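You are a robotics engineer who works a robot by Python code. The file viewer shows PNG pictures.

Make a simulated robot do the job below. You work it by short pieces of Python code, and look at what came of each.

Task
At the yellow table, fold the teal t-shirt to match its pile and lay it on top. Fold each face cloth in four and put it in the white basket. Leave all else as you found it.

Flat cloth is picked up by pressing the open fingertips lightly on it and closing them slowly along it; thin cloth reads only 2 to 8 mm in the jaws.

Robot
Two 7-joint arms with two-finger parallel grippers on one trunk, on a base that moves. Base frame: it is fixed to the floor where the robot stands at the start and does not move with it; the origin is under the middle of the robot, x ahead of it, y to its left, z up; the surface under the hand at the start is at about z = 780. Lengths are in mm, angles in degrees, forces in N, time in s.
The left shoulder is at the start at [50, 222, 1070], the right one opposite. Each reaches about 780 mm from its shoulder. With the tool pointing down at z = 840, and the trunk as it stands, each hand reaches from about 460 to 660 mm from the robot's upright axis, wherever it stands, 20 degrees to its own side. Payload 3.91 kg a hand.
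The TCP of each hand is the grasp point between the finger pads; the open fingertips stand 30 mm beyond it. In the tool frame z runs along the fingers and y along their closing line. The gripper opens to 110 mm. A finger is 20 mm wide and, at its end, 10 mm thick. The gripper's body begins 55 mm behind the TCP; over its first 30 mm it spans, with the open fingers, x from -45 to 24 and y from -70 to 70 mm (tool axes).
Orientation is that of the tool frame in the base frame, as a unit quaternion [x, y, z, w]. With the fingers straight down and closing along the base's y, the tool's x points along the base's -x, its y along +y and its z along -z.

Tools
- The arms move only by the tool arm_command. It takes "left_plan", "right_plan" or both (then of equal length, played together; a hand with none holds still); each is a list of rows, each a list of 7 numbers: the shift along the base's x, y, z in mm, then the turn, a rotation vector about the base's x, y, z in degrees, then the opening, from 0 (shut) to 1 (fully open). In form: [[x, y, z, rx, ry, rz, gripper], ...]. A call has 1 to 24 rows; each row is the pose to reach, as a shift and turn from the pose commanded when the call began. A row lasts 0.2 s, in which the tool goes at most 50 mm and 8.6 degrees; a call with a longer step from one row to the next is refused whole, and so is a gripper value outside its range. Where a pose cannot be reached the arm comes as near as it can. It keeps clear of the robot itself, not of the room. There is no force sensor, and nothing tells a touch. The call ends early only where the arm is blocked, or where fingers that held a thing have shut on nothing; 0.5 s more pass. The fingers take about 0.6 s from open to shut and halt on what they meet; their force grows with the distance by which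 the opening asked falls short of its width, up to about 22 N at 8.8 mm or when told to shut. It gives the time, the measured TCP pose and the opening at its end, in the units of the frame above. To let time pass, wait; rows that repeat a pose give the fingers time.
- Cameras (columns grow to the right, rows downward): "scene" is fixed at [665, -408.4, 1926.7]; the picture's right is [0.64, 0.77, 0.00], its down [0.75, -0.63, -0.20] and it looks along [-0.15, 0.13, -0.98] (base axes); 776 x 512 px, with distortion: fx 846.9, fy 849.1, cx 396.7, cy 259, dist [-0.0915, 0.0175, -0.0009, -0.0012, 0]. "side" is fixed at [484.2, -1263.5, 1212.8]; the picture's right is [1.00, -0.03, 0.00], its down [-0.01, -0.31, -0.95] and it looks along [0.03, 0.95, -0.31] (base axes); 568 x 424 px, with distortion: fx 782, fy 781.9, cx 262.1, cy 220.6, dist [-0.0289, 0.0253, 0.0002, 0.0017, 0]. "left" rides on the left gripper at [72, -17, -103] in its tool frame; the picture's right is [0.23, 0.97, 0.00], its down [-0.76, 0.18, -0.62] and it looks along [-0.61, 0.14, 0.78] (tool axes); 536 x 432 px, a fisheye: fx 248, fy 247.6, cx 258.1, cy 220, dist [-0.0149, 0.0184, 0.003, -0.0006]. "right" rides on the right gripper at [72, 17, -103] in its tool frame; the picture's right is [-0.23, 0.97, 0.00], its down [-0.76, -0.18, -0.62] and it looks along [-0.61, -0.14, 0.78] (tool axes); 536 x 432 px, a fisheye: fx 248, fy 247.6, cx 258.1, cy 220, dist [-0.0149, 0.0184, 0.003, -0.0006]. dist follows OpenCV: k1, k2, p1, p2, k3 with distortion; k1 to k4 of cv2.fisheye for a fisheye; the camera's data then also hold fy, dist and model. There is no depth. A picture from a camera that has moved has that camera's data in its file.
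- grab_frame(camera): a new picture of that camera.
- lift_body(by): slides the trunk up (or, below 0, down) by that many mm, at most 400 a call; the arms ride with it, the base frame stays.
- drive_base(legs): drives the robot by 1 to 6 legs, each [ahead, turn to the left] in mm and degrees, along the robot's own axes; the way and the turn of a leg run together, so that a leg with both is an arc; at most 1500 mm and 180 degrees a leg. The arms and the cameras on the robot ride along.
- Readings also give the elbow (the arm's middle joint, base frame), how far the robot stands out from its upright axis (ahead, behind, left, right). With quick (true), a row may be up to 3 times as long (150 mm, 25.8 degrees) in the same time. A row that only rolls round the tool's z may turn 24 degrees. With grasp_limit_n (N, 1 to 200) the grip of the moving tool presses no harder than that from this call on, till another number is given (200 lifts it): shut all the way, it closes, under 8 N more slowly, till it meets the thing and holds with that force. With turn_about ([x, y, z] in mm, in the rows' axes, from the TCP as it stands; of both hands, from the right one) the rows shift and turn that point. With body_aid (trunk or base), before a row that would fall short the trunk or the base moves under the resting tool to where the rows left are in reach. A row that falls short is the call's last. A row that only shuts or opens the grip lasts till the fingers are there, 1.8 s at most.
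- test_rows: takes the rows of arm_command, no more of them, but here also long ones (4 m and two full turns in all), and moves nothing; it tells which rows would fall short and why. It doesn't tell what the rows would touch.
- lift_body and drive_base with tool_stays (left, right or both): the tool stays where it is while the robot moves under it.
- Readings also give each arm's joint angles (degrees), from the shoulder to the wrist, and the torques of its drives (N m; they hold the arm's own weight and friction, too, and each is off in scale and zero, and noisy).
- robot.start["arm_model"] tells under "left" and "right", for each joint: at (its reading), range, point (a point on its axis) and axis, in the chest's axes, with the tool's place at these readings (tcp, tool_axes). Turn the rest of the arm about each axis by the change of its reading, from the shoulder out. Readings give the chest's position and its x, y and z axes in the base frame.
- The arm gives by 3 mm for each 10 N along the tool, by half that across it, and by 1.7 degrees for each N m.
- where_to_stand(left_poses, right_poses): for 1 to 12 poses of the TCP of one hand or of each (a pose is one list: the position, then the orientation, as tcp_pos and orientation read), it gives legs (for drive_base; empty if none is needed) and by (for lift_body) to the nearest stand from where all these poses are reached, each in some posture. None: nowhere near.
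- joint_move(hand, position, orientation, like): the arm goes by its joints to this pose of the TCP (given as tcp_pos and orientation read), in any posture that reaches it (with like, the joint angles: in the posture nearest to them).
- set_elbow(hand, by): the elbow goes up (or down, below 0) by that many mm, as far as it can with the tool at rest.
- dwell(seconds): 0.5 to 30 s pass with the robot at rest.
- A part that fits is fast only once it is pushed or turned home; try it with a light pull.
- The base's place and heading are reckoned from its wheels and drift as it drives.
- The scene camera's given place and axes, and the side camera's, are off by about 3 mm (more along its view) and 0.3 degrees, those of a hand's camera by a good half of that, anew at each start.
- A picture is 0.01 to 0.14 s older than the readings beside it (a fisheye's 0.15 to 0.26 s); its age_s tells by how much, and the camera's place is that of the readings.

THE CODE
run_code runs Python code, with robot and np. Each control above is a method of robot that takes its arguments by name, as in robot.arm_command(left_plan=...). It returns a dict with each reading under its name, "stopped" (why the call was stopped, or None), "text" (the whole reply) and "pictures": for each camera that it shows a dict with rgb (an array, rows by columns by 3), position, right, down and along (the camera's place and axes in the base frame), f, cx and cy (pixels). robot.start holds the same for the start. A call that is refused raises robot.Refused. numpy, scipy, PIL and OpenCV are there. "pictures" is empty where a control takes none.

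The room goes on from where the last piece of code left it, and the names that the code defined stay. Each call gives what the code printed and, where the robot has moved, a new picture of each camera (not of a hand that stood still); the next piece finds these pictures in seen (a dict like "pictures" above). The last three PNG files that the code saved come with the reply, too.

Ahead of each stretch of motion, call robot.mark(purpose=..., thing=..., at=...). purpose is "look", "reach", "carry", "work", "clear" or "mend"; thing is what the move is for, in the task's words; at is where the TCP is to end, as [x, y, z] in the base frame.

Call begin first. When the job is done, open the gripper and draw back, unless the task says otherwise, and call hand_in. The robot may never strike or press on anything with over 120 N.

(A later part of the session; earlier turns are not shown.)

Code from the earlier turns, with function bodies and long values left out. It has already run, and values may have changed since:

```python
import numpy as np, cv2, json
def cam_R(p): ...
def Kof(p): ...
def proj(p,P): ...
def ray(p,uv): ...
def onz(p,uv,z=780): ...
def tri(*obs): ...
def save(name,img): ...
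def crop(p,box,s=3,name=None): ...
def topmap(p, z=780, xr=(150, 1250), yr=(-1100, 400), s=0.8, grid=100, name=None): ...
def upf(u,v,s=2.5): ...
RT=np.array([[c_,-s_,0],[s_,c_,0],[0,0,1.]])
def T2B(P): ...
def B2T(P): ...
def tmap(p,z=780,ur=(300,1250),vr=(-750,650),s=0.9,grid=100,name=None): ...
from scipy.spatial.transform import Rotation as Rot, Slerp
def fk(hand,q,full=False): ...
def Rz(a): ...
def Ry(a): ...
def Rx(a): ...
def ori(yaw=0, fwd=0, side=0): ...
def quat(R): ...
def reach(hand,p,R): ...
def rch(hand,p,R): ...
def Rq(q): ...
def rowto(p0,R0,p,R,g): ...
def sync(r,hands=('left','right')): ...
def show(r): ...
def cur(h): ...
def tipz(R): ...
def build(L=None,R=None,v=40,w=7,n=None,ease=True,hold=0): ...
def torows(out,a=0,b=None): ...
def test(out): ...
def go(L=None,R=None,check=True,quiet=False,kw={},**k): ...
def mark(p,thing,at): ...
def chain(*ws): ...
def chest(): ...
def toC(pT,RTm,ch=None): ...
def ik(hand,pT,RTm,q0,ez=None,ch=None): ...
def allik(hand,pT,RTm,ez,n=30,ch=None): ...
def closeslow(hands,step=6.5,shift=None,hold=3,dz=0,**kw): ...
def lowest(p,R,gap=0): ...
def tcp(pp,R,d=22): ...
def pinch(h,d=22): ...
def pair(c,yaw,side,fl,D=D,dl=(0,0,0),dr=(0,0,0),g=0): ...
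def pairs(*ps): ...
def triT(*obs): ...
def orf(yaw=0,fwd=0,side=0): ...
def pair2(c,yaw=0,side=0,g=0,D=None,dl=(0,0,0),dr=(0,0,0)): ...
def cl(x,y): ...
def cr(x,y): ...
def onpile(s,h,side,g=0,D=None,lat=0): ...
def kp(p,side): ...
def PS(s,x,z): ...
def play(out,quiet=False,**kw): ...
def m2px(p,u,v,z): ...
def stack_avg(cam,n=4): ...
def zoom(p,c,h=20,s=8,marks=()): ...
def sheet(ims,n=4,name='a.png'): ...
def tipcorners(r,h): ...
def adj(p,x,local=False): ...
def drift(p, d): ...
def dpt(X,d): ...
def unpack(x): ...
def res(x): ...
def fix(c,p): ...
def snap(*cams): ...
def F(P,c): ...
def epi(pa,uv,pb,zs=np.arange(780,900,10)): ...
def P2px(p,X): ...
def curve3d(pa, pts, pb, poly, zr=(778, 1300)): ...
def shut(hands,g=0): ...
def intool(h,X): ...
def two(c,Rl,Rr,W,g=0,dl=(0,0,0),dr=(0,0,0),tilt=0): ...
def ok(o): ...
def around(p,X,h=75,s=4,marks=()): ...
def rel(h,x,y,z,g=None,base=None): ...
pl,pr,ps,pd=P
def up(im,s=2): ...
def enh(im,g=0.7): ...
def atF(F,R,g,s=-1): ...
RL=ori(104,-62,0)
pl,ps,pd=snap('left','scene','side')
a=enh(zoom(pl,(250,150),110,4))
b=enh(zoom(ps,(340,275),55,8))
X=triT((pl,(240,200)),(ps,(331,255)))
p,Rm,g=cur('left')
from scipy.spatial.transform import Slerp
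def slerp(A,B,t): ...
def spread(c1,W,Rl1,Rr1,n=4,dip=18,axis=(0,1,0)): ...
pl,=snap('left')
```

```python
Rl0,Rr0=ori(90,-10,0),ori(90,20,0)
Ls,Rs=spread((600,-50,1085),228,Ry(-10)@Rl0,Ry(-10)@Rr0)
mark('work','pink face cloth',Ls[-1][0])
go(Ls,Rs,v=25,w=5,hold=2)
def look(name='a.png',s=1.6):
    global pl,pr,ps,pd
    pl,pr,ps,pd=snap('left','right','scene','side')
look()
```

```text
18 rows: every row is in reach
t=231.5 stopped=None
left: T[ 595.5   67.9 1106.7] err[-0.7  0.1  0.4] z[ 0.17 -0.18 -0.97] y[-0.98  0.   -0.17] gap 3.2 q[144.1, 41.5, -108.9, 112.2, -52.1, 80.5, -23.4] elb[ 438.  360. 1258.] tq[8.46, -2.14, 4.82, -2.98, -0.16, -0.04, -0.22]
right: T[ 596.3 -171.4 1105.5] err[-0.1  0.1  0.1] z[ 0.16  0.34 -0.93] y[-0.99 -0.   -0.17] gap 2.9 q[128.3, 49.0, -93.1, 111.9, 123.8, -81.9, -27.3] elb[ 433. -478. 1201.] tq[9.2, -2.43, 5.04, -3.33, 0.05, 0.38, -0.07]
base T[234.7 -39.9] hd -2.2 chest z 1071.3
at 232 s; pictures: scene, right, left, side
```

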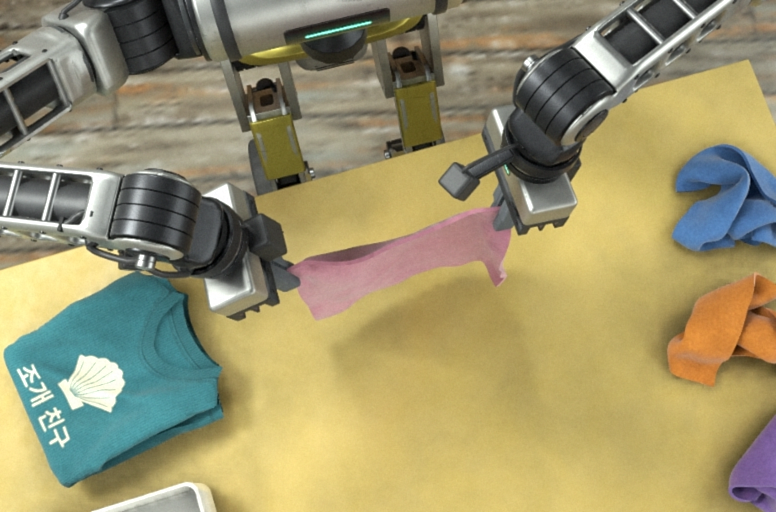

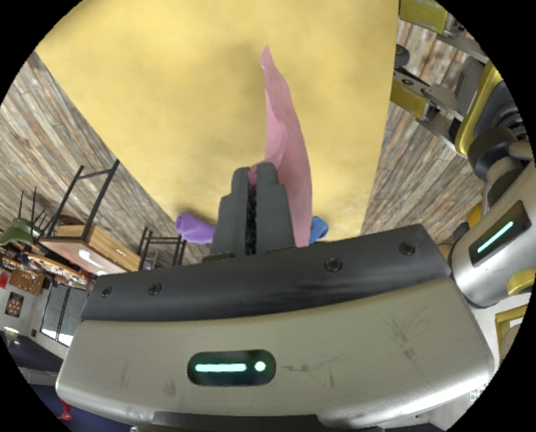

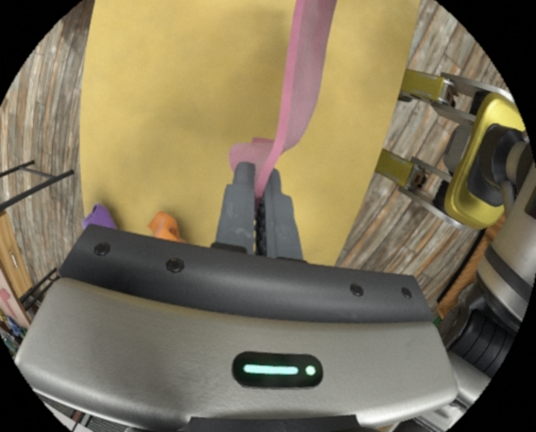

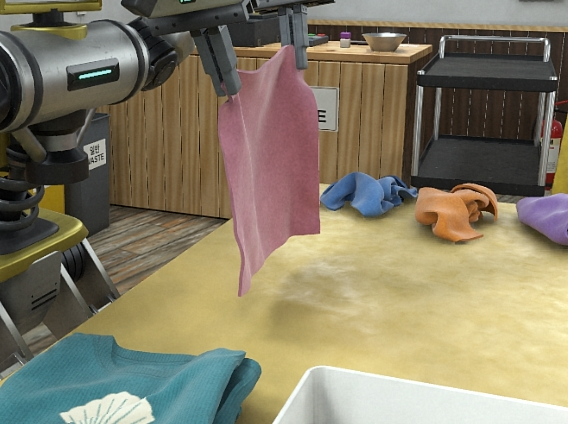

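```python
look()
a=enh(zoom(pd,(275,165),140,3)); b=enh(zoom(ps,(400,250),125,4))
sheet([a,b],2)
sheet([enh(zoom(pl,(270,110),110,4)),enh(zoom(pr,(270,140),110,4))],2,'b.png')
```

```text
at 234 s; pictures: b.png
```

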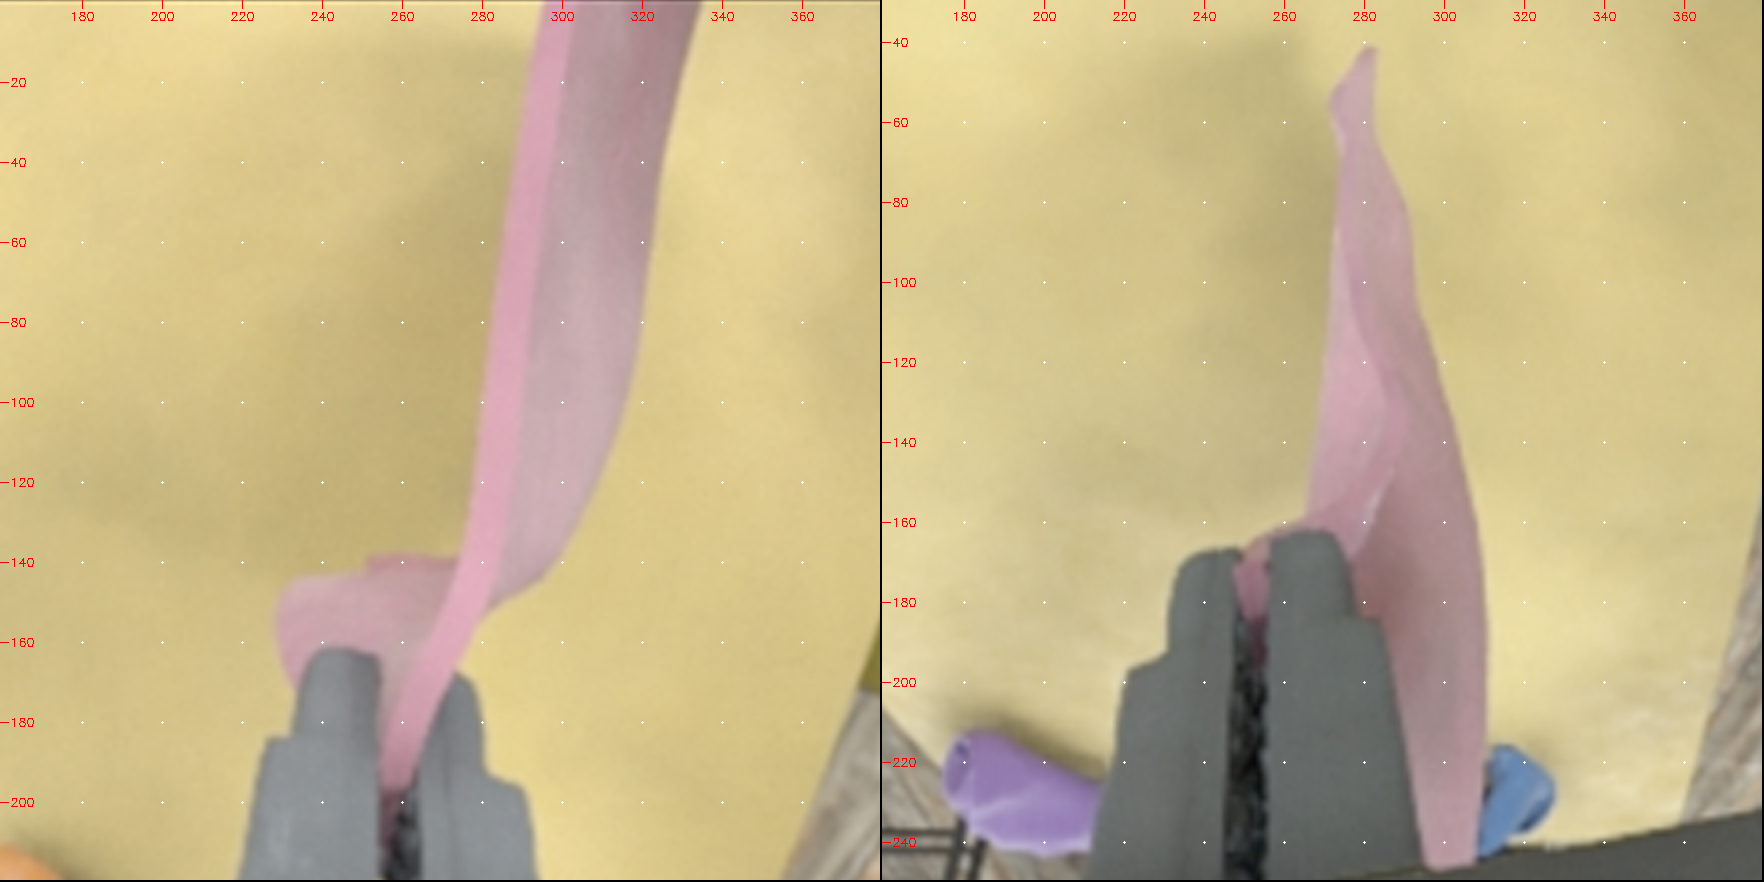

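View /tmp/a.png

```text
The path /tmp/a.png does not exist. Please provide a valid path.
```

```python
look()
a=enh(zoom(pd,(275,165),140,3)); b=enh(zoom(ps,(400,250),125,4))
sheet([a,b],2,'c.png')
import os; print(os.getcwd())
```

```text
/workdir/runs/start0
at 234 s; pictures: none, as the robot has not moved
```

```python
save('a.png',enh(zoom(pd,(275,165),140,3))); save('b.png',enh(crop(ps,(270,170,540,340),4)))
```

```text
at 234 s; pictures: a.png, b.png
```

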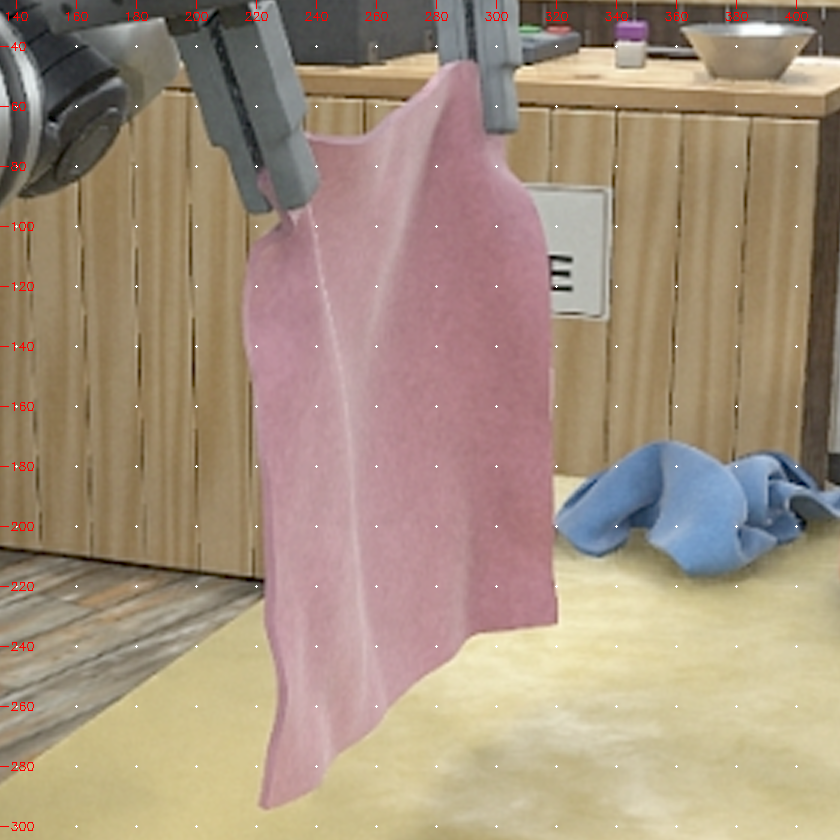

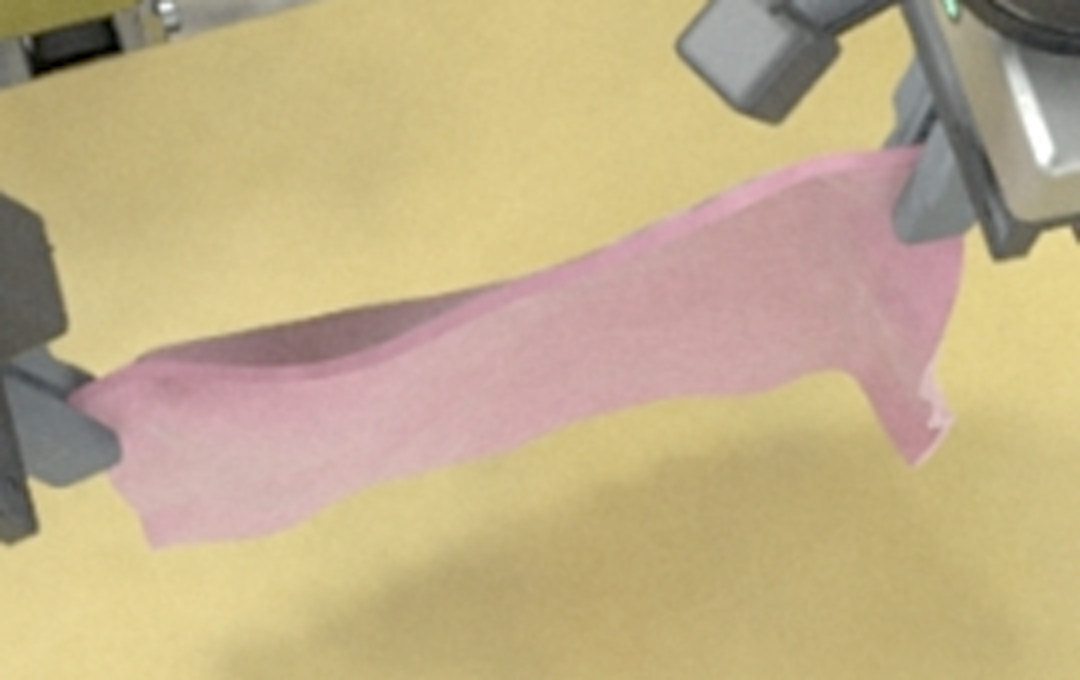

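```python
BR=triT((pd,(223,293)),(ps,(308,306.5)),(pr,(282,41))); BLc=triT((pd,(320,232)),(ps,(499,286)))
print(BR,BLc)
top_s=[(287,269.5),(297,263),(307,259.5),(325,262),(345,263),(365,258),(390,245),(420,234),(450,220),(475,210),(500,207.5)]
top_d=[(222,82),(230,72),(238,70),(255,71),(265,65),(275,56),(285,46),(292,45)]
E=curve3d(ps,top_s,pd,top_d,(1030,1130)); print(E)
print(np.linalg.norm(np.diff(E[:,:3],axis=0),axis=1).sum())
print(intool('left',E[-1,:3]),intool('right',E[0,:3]))
bot_s=[(308,306.5),(340,303),(360,293),(400,282),(440,269),(465,266),(482,262.5),(499,286)]
bot_d=[(223,293),(238,288),(246,276),(260,265),(272,252),(285,243),(291,236),(320,232)]
E=curve3d(ps,bot_s,pd,bot_d,(790,900)); print(E,np.linalg.norm(np.diff(E[:,:3],axis=0),axis=1).sum())
```

```text
(array([ 588.6, -164.1,  834.9]), [[0.1, -0.5], [1.1, -0.9], [-0.8, -1.3]]) (array([634.1,  80.5, 840.6]), [[0.2, -0.0], [-0.1, -0.2]])
[[ 5.9060e+02 -1.6200e+02  1.0894e+03  1.0000e-01]
 [ 5.8700e+02 -1.5060e+02  1.0895e+03  2.0000e-01]
 [ 5.8750e+02 -1.3970e+02  1.0945e+03  1.0000e-01]
 [ 5.9570e+02 -1.2300e+02  1.0973e+03  1.0000e-01]
 [ 6.0170e+02 -1.0400e+02  1.0947e+03  2.0000e-01]
 [ 6.0250e+02 -8.3400e+01  1.0948e+03  2.0000e-01]
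 [ 5.9660e+02 -5.5500e+01  1.0942e+03  1.0000e-01]
 [ 5.9520e+02 -2.3700e+01  1.0990e+03  1.0000e-01]
 [ 5.9060e+02  9.1000e+00  1.1023e+03  1.0000e-01]
 [ 5.8890e+02  3.5600e+01  1.1073e+03  1.0000e-01]
 [ 5.9400e+02  6.0000e+01  1.1097e+03  6.0000e-01]]
229.5441284363455
[[ 8.3  1.6 -2.3]] [[-3.9  8.5 17.1]]
[[ 5.895e+02 -1.658e+02  8.352e+02  2.000e-01]
 [ 5.966e+02 -1.245e+02  8.345e+02  0.000e+00]
 [ 5.907e+02 -9.590e+01  8.313e+02  1.000e-01]
 [ 5.913e+02 -4.140e+01  8.304e+02  2.000e-01]
 [ 5.894e+02  1.430e+01  8.298e+02  2.000e-01]
 [ 5.955e+02  4.670e+01  8.337e+02  1.000e-01]
 [ 5.973e+02  6.970e+01  8.338e+02  5.000e-01]
 [ 6.344e+02  8.060e+01  8.404e+02  5.000e-01]] 277.03201034653006
at 234 s; pictures: none, as the robot has not moved
```

```python
for fl in (5,10,15,20):
  for tl in (10,20):
    a,b=two((600,-50,1048),ori(90,fl,0),ori(90,20,0),232,tilt=tl,dl=(0,0,-3),dr=(0,0,3))
    print(fl,tl,ok(build([a],[b])))
```

```text
5 10 (True, '4 rows: every row is in reach')
5 20 (True, '5 rows: every row is in reach')
10 10 (True, '5 rows: every row is in reach')
10 20 (True, '5 rows: every row is in reach')
15 10 (True, '6 rows: every row is in reach')
15 20 (True, '6 rows: every row is in reach')
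20 10 (True, '6 rows: every row is in reach')
20 20 (True, '7 rows: every row is in reach')
at 234 s; pictures: scene, side
```

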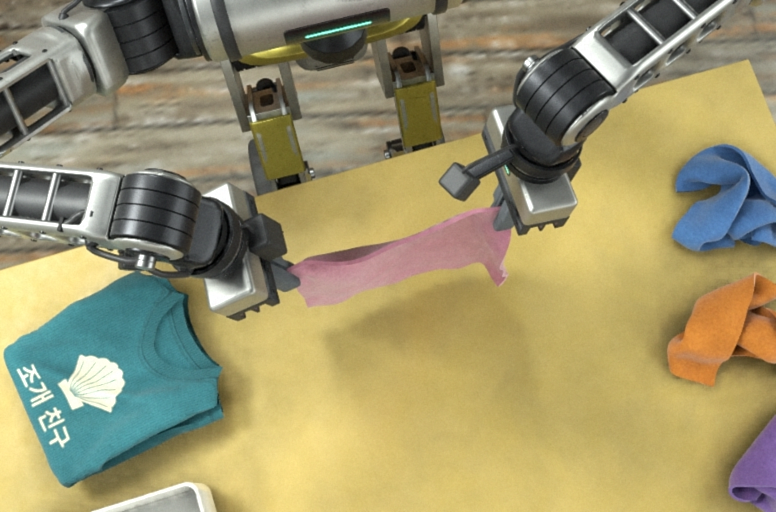

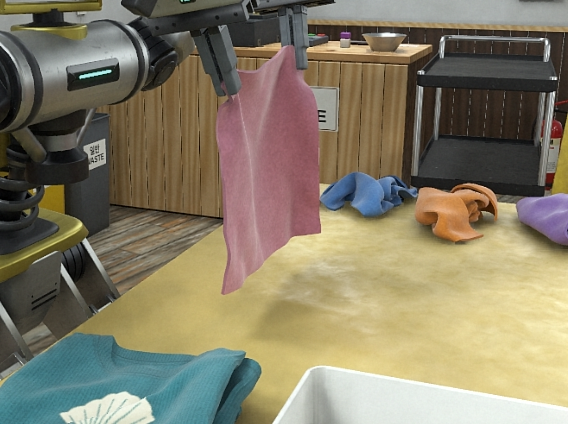

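```python
def handpts(g=0):
    tip=[[x,y,z] for x in(-10,10) for y in(-g/2-10,g/2+10) for z in (30,0)]+[[x,y,-40] for x in(-12,12) for y in(-g/2-20,g/2+20)]
    body=[[x,y,z] for x in(-45,24) for y in(-70,-35,0,35,70) for z in(-55,-85,-110)]
    cam=[[x,y,z] for x in(58,92) for y in(-35,0,35) for z in(-88,-120)]
    wr=[[55*np.cos(a),55*np.sin(a),z] for a in np.arange(0,6.28,0.785) for z in(-130,-190,-230)]
    return [np.array(q,float) for q in (tip,body,cam,wr)]
BOX={'pile':([460,-585,700],[740,-285,856]),'basket':([760,-625,700],[1040,-345,872])}
def clear(out,boxes=None):
    res={}
    for h,seq in out.items():
        d={}
        for p,Rm,g in seq:
            S=handpts(g*110); X=[p+q@Rm.T for q in S]
            d['tipz']=min(d.get('tipz',1e9),X[0][:,2].min()); Y=np.vstack(X[1:]); d['bodyz']=min(d.get('bodyz',1e9),Y[:,2].min())
            A=np.vstack(X)
            for k,(lo,hi) in (boxes or BOX).items():
                d[k]=min(d.get(k,1e9),np.linalg.norm(np.maximum(0,np.maximum(np.array(lo)-A,A-np.array(hi))),axis=1).min())
        res[h]={k:round(float(v)) for k,v in d.items()}
    return res
Rl0,Rr0=ori(90,12,0),ori(90,30,0)
a,b=two((600,5,1050),Rl0,Rr0,232,tilt=10)
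o=build([a],[b],v=20,w=4); print(clear(o))
mark('work','pink face cloth',a[0])
go([a],[b],v=20,w=4,hold=2)
look(); sheet([enh(zoom(pd,(285,185),140,3)),enh(crop(ps,(300,150,600,340),3))],2)
```

```text
{'left': {'tipz': 1039, 'bodyz': 1107, 'pile': 402, 'basket': 467}, 'right': {'tipz': 1037, 'bodyz': 1092, 'pile': 240, 'basket': 286}}
9 rows: every row is in reach
t=235.8 stopped=None
left: T[ 596.1  116.  1071.4] err[-0.1 -0.4  0.2] z[ 0.17  0.21 -0.96] y[-0.98  0.   -0.17] gap 3.2 q[146.5, 35.9, -117.0, 115.6, -59.7, 90.3, -20.7] elb[ 441.  337. 1277.] tq[9.01, -2.58, 4.81, -3.38, -0.31, 0.38, -0.18]
right: T[ 596.3 -121.9 1068.8] err[-0.4  0.1  0. ] z[ 0.15  0.5  -0.85] y[-0.98 -0.   -0.18] gap 2.9 q[121.8, 48.0, -93.9, 117.8, 120.5, -66.0, -24.2] elb[ 449. -477. 1184.] tq[9.16, -1.76, 5.2, -2.87, 0.01, 0.63, 0.02]
base T[234.7 -39.9] hd -2.2 chest z 1072.0
at 236 s; pictures: scene, right, left, side, a.png
```

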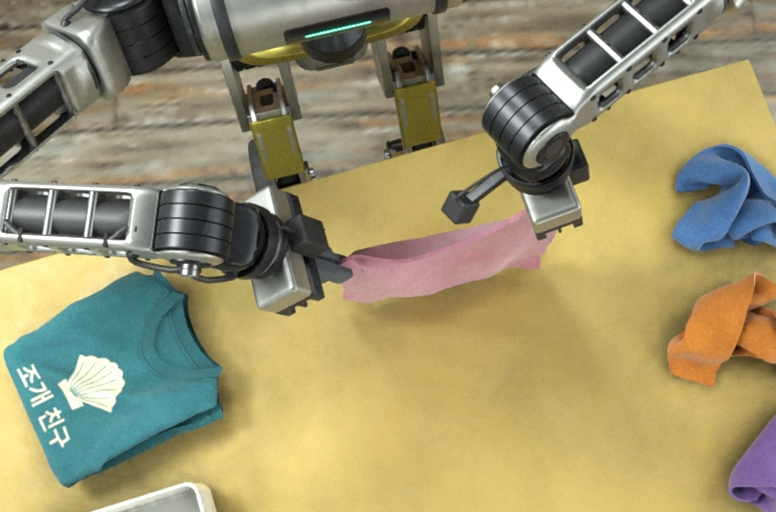

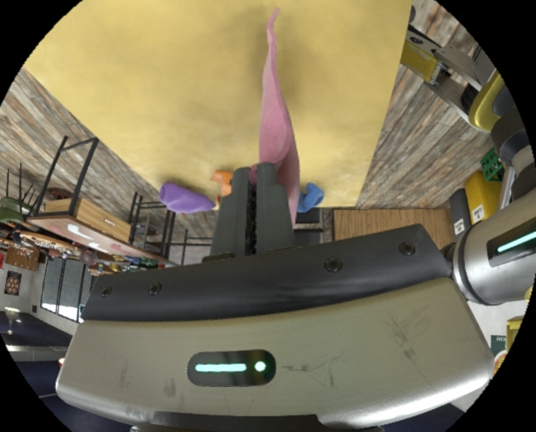

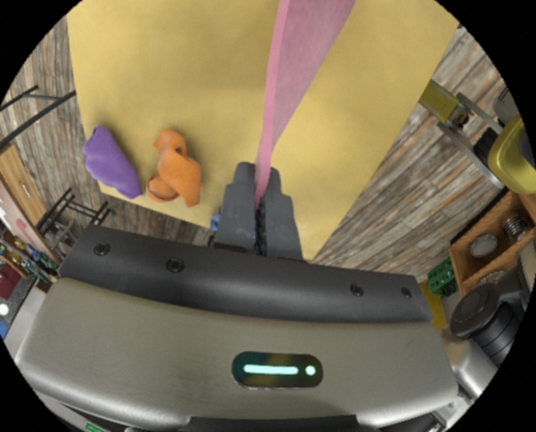

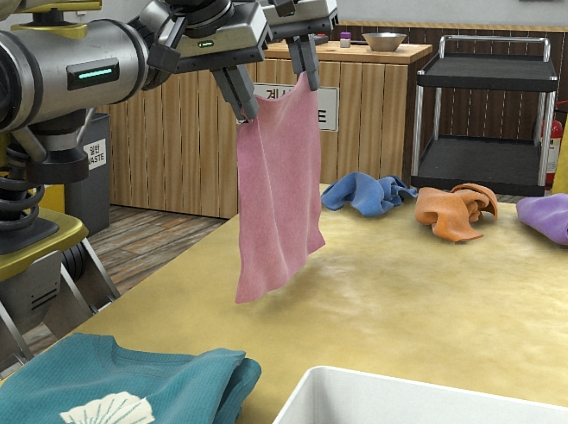

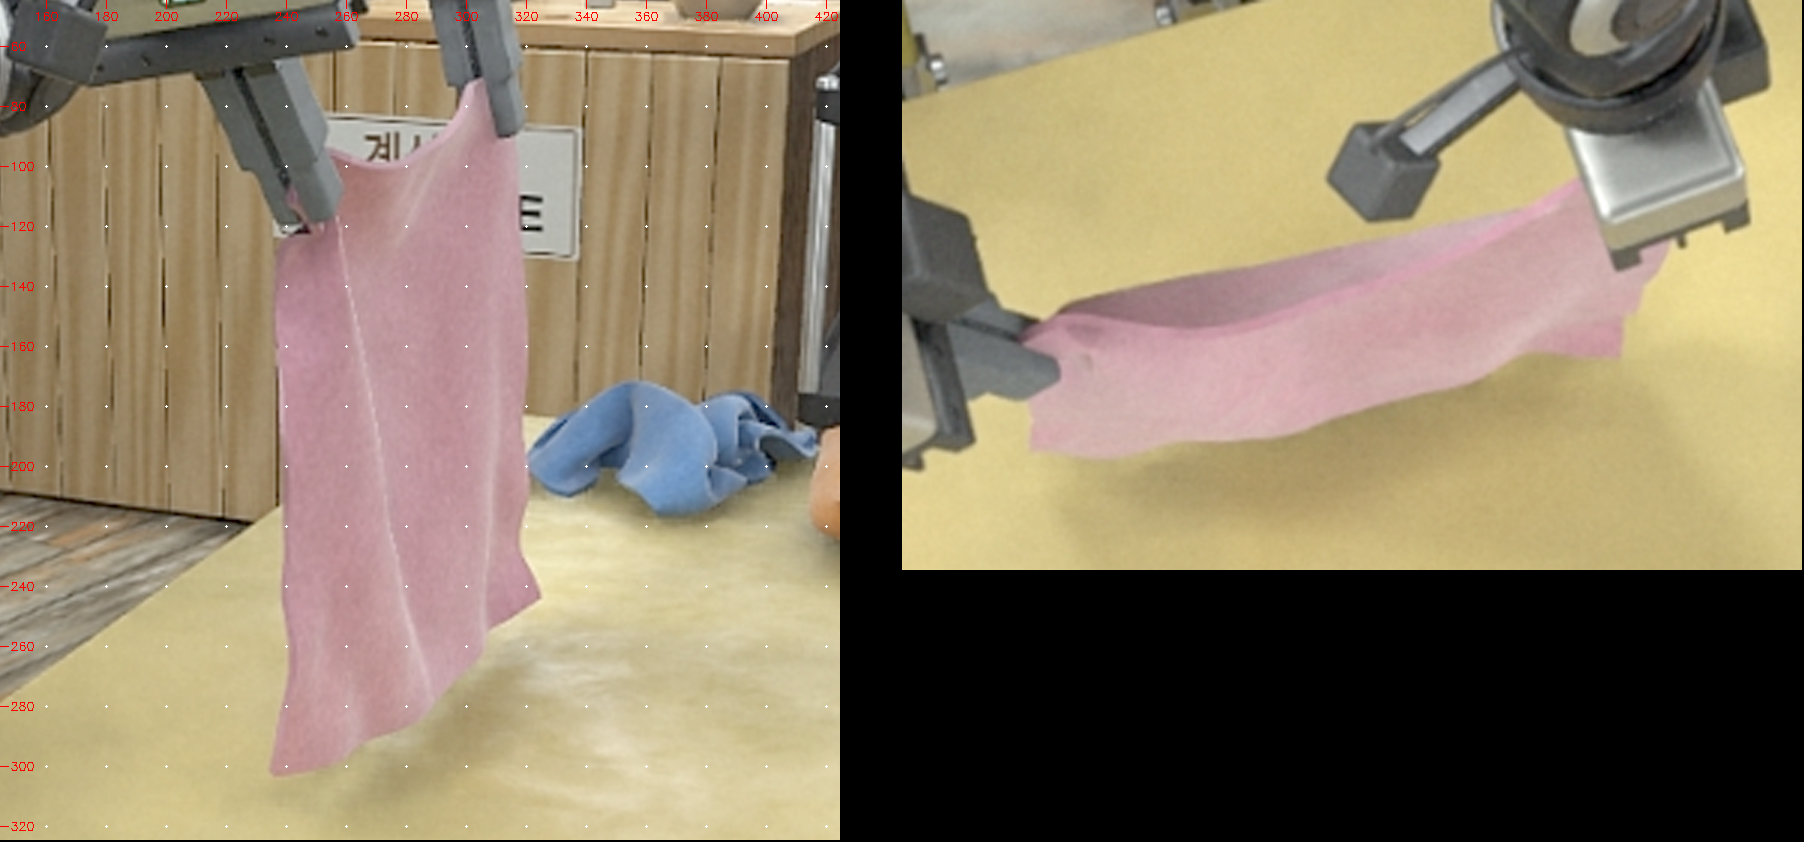

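```python
Ls,Rs=pairs(two((635,5,1030),Rl0,Rr0,235,tilt=10),two((680,5,985),Rl0,Rr0,235,tilt=10),two((730,5,935),Rl0,Rr0,235,tilt=10))
mark('work','pink face cloth',Ls[-1][0])
go(Ls,Rs,v=22,w=4,hold=1)
look(); sheet([enh(zoom(pd,(315,215),140,3)),tmap(ps,782,(480,880),(-220,230),2,50)],2)
```

```text
11 rows: every row is in reach
t=238.4 stopped=None
left: T[726.3 117.9 956.1] err[-0.  -0.1 -0.1] z[ 0.17  0.21 -0.96] y[-0.98  0.   -0.17] gap 3.2 q[125.2, 27.4, -125.6, 95.6, -74.8, 76.9, -29.7] elb[ 522.  297. 1218.] tq[13.43, -0.93, 5.56, -2.19, -0.37, 0.29, -0.14]
right: T[ 726.3 -123.4  953.4] err[-0.4  0.1 -0.4] z[ 0.15  0.5  -0.85] y[-0.98 -0.   -0.18] gap 2.9 q[104.6, 37.7, -101.8, 94.2, 113.6, -57.1, -43.8] elb[ 508. -437. 1129.] tq[13.78, 0.06, 6.24, -0.98, 0.2, 0.55, 0.02]
base T[234.7 -39.9] hd -2.2 chest z 1070.9
at 238 s; pictures: scene, right, left, side, a.png
```

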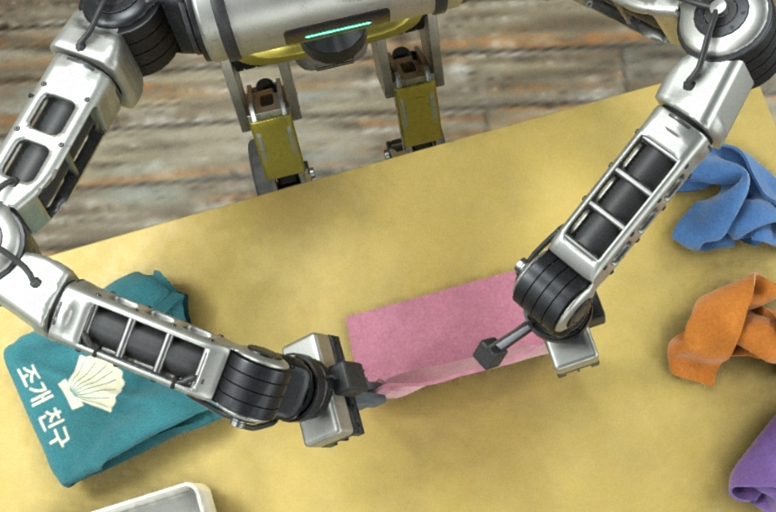

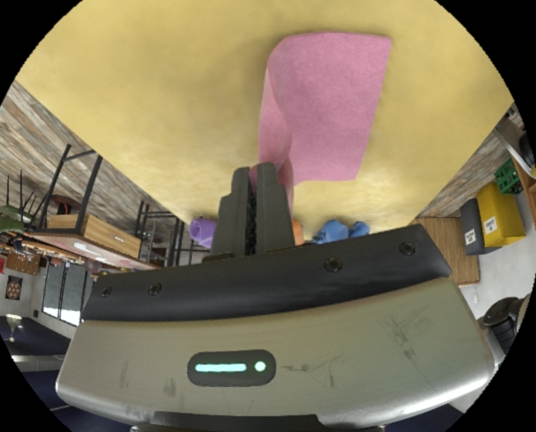

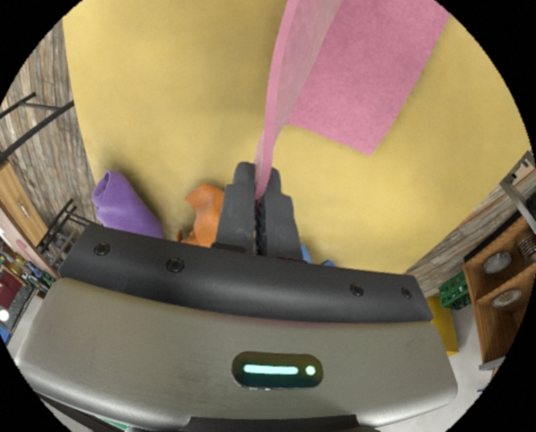

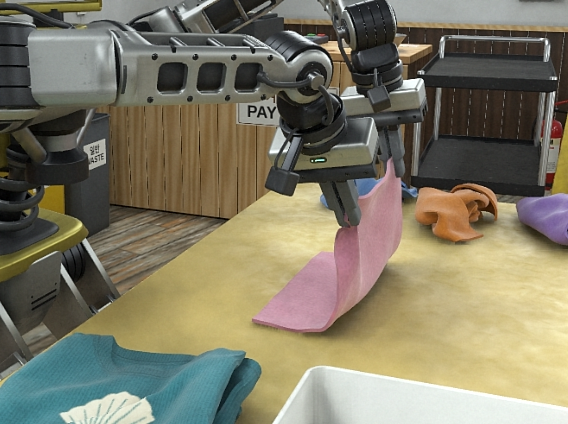

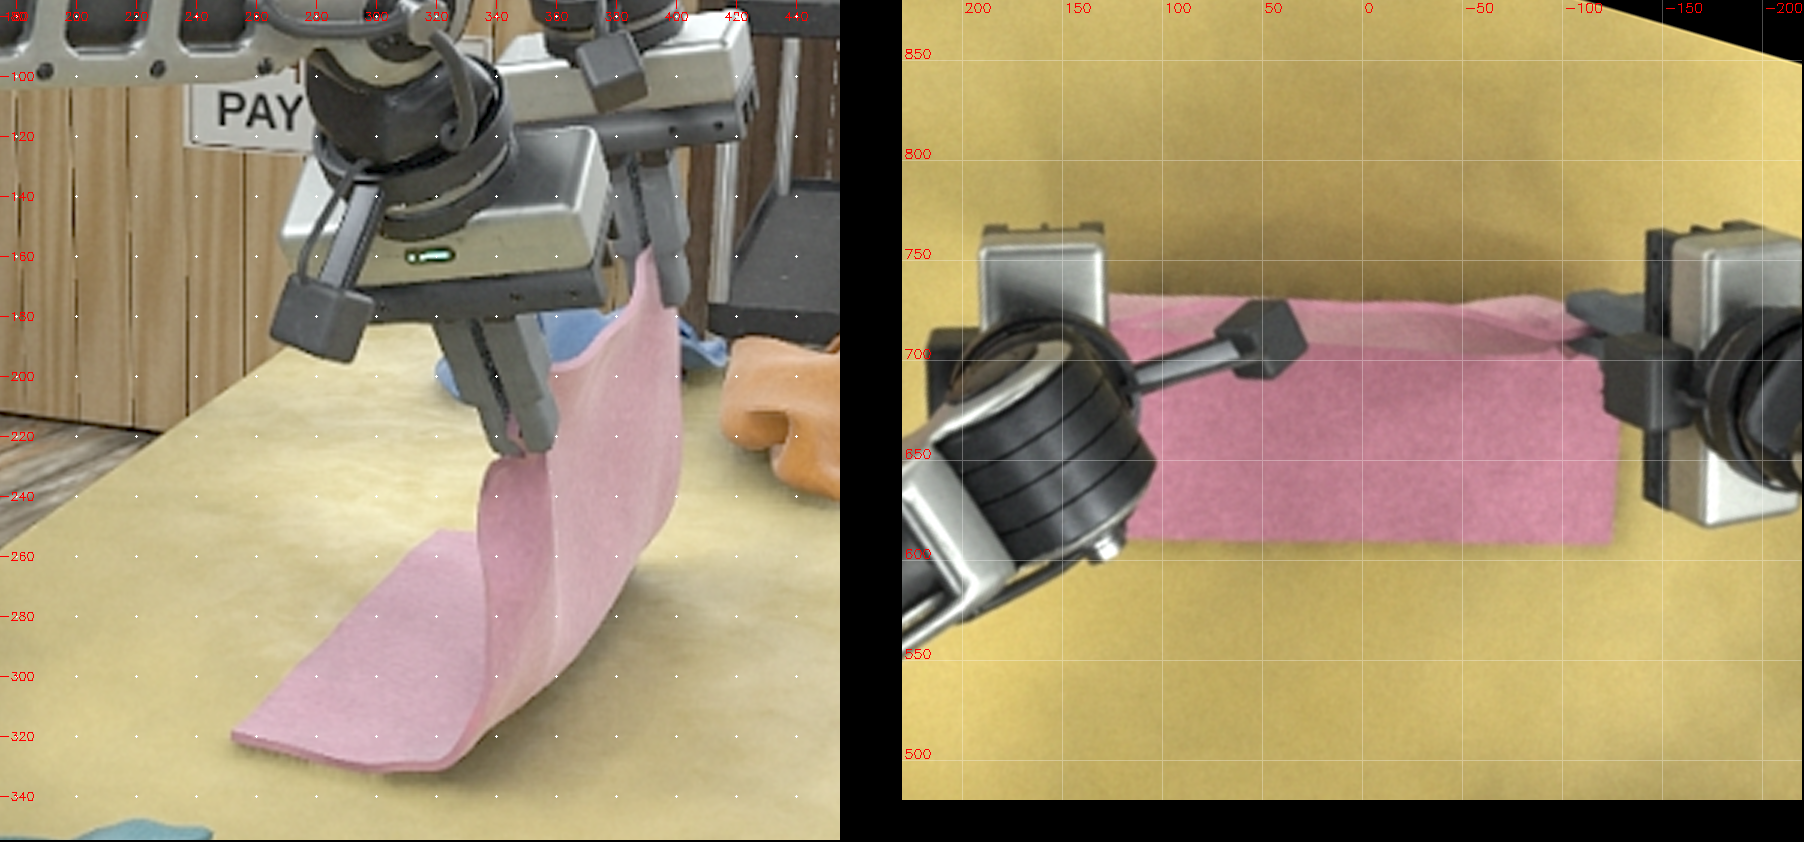

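```python
def onplane(p,uvs,ax,val):
    c=B2T(p['position']); D=ray(p,uvs)@RT; return c+D*((val-c[ax])/D[:,ax])[:,None]
print(onplane(pd,[(252,320),(277,326),(300,330.5),(323,330),(331,322),(336,310),(337,285),(334,255),(336,235),(347,224)],1,-127).round(0))
print('corners',onplane(pl,[(370,155),(288,124)],2,783).round(0),onplane(pr,[(392,40),(356,179)],2,783).round(0),onplane(ps,[(346,316)],2,783).round(0))
from scipy.optimize import minimize
def simfold(path,c=22,mu=0.35,mu2=1.0,Lp=255,N=20,th=4,x0=None,ang0=None,trace=False):
    """2D chain, node 0 = free edge, node N = pinch. path: list of (u,h,tilt). damped dynamics by position-based steps"""
    ds=Lp/N; g=9810.; dt=4e-4; kb=g*c**3/ds**4
    X=x0.copy(); V=np.zeros_like(X); out=[]
    pts=np.array(path,float); seg=np.linalg.norm(np.diff(pts[:,:2],axis=0),axis=1); T=np.r_[0,np.cumsum(np.maximum(seg,10))]/110.
    ks=2.0e6; kc=5e5
    for it in range(int((T[-1]+0.3)/dt)):
        t=it*dt; u,h,tl=[np.interp(t,T,pts[:,j]) for j in range(3)]
        d=np.array([np.sin(np.radians(tl)),-np.cos(np.radians(tl))])
        Y=np.vstack([X,[u,h]-d*ds]); Y[N]=[u,h]
        E=np.diff(Y,axis=0); l=np.linalg.norm(E,axis=1); t_=E/l[:,None]; F=np.zeros_like(Y); F[:,1]-=g; F[0,1]+=g/2
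        f=ks*(l-ds)[:,None]*t_; F[:-1]+=f; F[1:]-=f
        a=np.arctan2(t_[:-1,0]*t_[1:,1]-t_[:-1,1]*t_[1:,0],(t_[:-1]*t_[1:]).sum(1)); n=np.c_[-t_[:,1],t_[:,0]]; M=(kb*ds*a)[:,None]
        F[:-2]-=M*n[:-1]; F[1:-1]+=M*(n[:-1]+n[1:]); F[2:]-=M*n[1:]
        F=F[:-1]; pen=np.maximum(0,th/2-X[:,1]); Nn=kc*pen; F[:,1]+=Nn-200*V[:,1]*(pen>0); F[:,0]-=mu*Nn*np.clip(V[:,0]/4,-1,1)
        low=X[:N//2,0]
        for i in range(N//2+2,N):
            if X[i,1]<1.5*th and low.min()<X[i,0]<low.max() and t_[i,0]<0:
                j=np.abs(low-X[i,0]).argmin(); nn=kc*(1.5*th-X[i,1]); fr=mu2*nn*np.clip((V[i,0]-V[j,0])/12,-1,1)
                F[i]+=[-fr,nn-200*V[i,1]]; F[j]+=[fr,-nn]
        V+=dt*(F-6*V); V[N]=0; X=X+dt*V; X[N]=[u,h]
        if trace and it%400==0: out.append(X.copy())
    return (X,out) if trace else X
N=20; x0=np.c_[np.full(N+1,600.),270-np.arange(N,-1,-1)*255/N]
for c in (14,20,26):
    X=simfold([(600,270,10),(635,250,10),(680,205,10),(730,155,10)],c=c,x0=x0); print(c,X[:15].round(0).tolist())
```

```text
[[ 611. -127.  786.]
 [ 645. -127.  784.]
 [ 675. -127.  783.]
 [ 705. -127.  789.]
 [ 714. -127.  802.]
 [ 720. -127.  819.]
 [ 720. -127.  851.]
 [ 715. -127.  888.]
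 [ 717. -127.  914.]
 [ 730. -127.  929.]]
corners [[616. 150. 783.]
 [720. 151. 783.]] [[ 607. -120.  783.]
 [ 609.  153.  783.]] [[ 608. -122.  783.]]
14 [[605.0, 2.0], [618.0, 2.0], [630.0, 2.0], [643.0, 2.0], [656.0, 2.0], [669.0, 2.0], [681.0, 2.0], [694.0, 2.0], [706.0, 6.0], [714.0, 16.0], [719.0, 28.0], [721.0, 40.0], [723.0, 53.0], [724.0, 66.0], [726.0, 78.0]]
20 [[601.0, 2.0], [614.0, 2.0], [626.0, 2.0], [639.0, 2.0], [652.0, 2.0], [665.0, 2.0], [677.0, 2.0], [690.0, 3.0], [702.0, 8.0], [711.0, 17.0], [717.0, 28.0], [721.0, 41.0], [723.0, 53.0], [725.0, 66.0], [726.0, 78.0]]
26 [[602.0, 2.0], [615.0, 2.0], [628.0, 2.0], [640.0, 2.0], [653.0, 2.0], [666.0, 2.0], [679.0, 2.0], [691.0, 4.0], [703.0, 9.0], [712.0, 18.0], [719.0, 29.0], [724.0, 41.0], [726.0, 53.0], [728.0, 66.0], [729.0, 78.0]]
at 238 s; pictures: none, as the robot has not moved
```

```python
def apex(X,Lp=252):
    s=np.linspace(0,Lp,len(X)); i=X[:,0].argmax(); y=X[i-1:i+2,0]; return round(s[i]+(y[0]-y[2])/(2*(y[0]-2*y[1]+y[2]))*Lp/(len(X)-1))
x0=np.c_[np.full(N+1,600.),270-np.arange(N,-1,-1)*252/N]
base=[(600,270,10),(635,250,10),(680,205,10),(730,155,10)]
paths={'line':[(730,155,10),(627,24,35)],
       'arc':[(730,155,10),(690,128,15),(655,85,25),(627,24,35)],
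       'arc2':[(730,155,10),(680,130,15),(645,85,25),(627,24,35)],
       'low':[(730,155,10),(715,120,15),(670,70,25),(627,24,35)]}
for c,mu in [(20,.3),(15,.3),(26,.3),(20,.15)]:
    X1=simfold(base,c=c,mu=mu,x0=x0,Lp=252); X1[:,0]+=0
    for k,pth in paths.items():
        X=simfold(pth,c=c,mu=mu,x0=X1,Lp=252); print(c,mu,k,'edge',X1[0,0].round(),'->',X[0,0].round(),'apex s',apex(X),'u',X[:,0].max().round(),'top h',X[11:,1].round(0).tolist())
```

```text
20 0.3 line edge 606.0 -> 604.0 apex s 134 u 732.0 top h [15.0, 19.0, 15.0, 10.0, 6.0, 6.0, 6.0, 8.0, 15.0, 24.0]
20 0.3 arc edge 606.0 -> 607.0 apex s 130 u 732.0 top h [18.0, 19.0, 14.0, 9.0, 6.0, 6.0, 6.0, 6.0, 13.0, 24.0]
20 0.3 arc2 edge 606.0 -> 612.0 apex s 127 u 735.0 top h [20.0, 18.0, 13.0, 8.0, 6.0, 6.0, 6.0, 6.0, 12.0, 24.0]
20 0.3 low edge 606.0 -> 604.0 apex s 134 u 732.0 top h [15.0, 19.0, 15.0, 10.0, 6.0, 6.0, 6.0, 8.0, 15.0, 24.0]
15 0.3 line edge 608.0 -> 607.0 apex s 131 u 733.0 top h [14.0, 13.0, 9.0, 6.0, 6.0, 6.0, 6.0, 6.0, 13.0, 24.0]
15 0.3 arc edge 608.0 -> 608.0 apex s 126 u 731.0 top h [14.0, 9.0, 6.0, 6.0, 6.0, 6.0, 6.0, 6.0, 12.0, 24.0]
15 0.3 arc2 edge 608.0 -> 608.0 apex s 116 u 721.0 top h [12.0, 8.0, 6.0, 6.0, 6.0, 6.0, 6.0, 2.0, 14.0, 24.0]
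15 0.3 low edge 608.0 -> 606.0 apex s 133 u 732.0 top h [15.0, 14.0, 9.0, 6.0, 6.0, 6.0, 6.0, 7.0, 14.0, 24.0]
26 0.3 line edge 605.0 -> 603.0 apex s 133 u 729.0 top h [19.0, 25.0, 22.0, 16.0, 10.0, 6.0, 6.0, 9.0, 15.0, 24.0]
26 0.3 arc edge 605.0 -> 603.0 apex s 133 u 729.0 top h [19.0, 25.0, 22.0, 16.0, 10.0, 6.0, 6.0, 9.0, 15.0, 24.0]
26 0.3 arc2 edge 605.0 -> 604.0 apex s 133 u 729.0 top h [19.0, 25.0, 22.0, 16.0, 10.0, 6.0, 6.0, 9.0, 15.0, 24.0]
26 0.3 low edge 605.0 -> 603.0 apex s 133 u 729.0 top h [19.0, 25.0, 22.0, 16.0, 10.0, 6.0, 6.0, 9.0, 15.0, 24.0]
20 0.15 line edge 608.0 -> 604.0 apex s 134 u 732.0 top h [15.0, 19.0, 15.0, 10.0, 6.0, 6.0, 6.0, 8.0, 15.0, 24.0]
20 0.15 arc edge 608.0 -> 612.0 apex s 128 u 737.0 top h [19.0, 18.0, 13.0, 8.0, 6.0, 6.0, 6.0, 8.0, 15.0, 24.0]
20 0.15 arc2 edge 608.0 -> 623.0 apex s 125 u 743.0 top h [19.0, 16.0, 11.0, 7.0, 6.0, 6.0, 6.0, 8.0, 15.0, 24.0]
20 0.15 low edge 608.0 -> 603.0 apex s 134 u 732.0 top h [15.0, 19.0, 15.0, 10.0, 7.0, 6.0, 6.0, 8.0, 15.0, 24.0]
at 238 s; pictures: none, as the robot has not moved
```

```python
Ls,Rs=pairs(two((682,7,873),Rl0,ori(90,27,0),235,tilt=20),two((631,8,807),Rl0,ori(90,24,0),236,tilt=33,dl=(3,0,0),dr=(-3,0,0)))
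o=build(Ls,Rs,v=20,w=4); print(clear(o))
mark('work','pink face cloth',Ls[-1][0])
go(Ls,Rs,v=20,w=4)
look(); sheet([enh(zoom(pd,(300,260),105,4)),tmap(ps,785,(480,880),(-220,230),2,50)],2)
```

```text
{'left': {'tipz': 793, 'bodyz': 828, 'pile': 293, 'basket': 377}, 'right': {'tipz': 792, 'bodyz': 820, 'pile': 34, 'basket': 138}}
11 rows: every row is in reach
t=241.0 stopped=None
left: T[622.1 121.  825.1] err[-0.2 -0.4  0.1] z[ 0.53  0.2  -0.82] y[-0.84 -0.   -0.55] gap 3.2 q[106.0, 34.4, -128.6, 133.6, -131.0, 80.7, 23.6] elb[ 543.  329. 1129.] tq[10.71, -1.4, 5.22, 0.33, -0.37, 0.81, -0.15]
right: T[ 617.  -119.4  823.8] err[-0.1 -0.5 -0.1] z[ 0.5   0.41 -0.77] y[-0.84  0.   -0.54] gap 2.9 q[91.1, 44.9, -115.4, 131.7, 34.3, -49.2, 10.6] elb[ 491. -467. 1067.] tq[9.79, -0.43, 5.08, 1.06, -0.38, 0.25, -0.11]
base T[234.7 -39.9] hd -2.2 chest z 1071.2
at 241 s; pictures: scene, right, left, side, a.png
```

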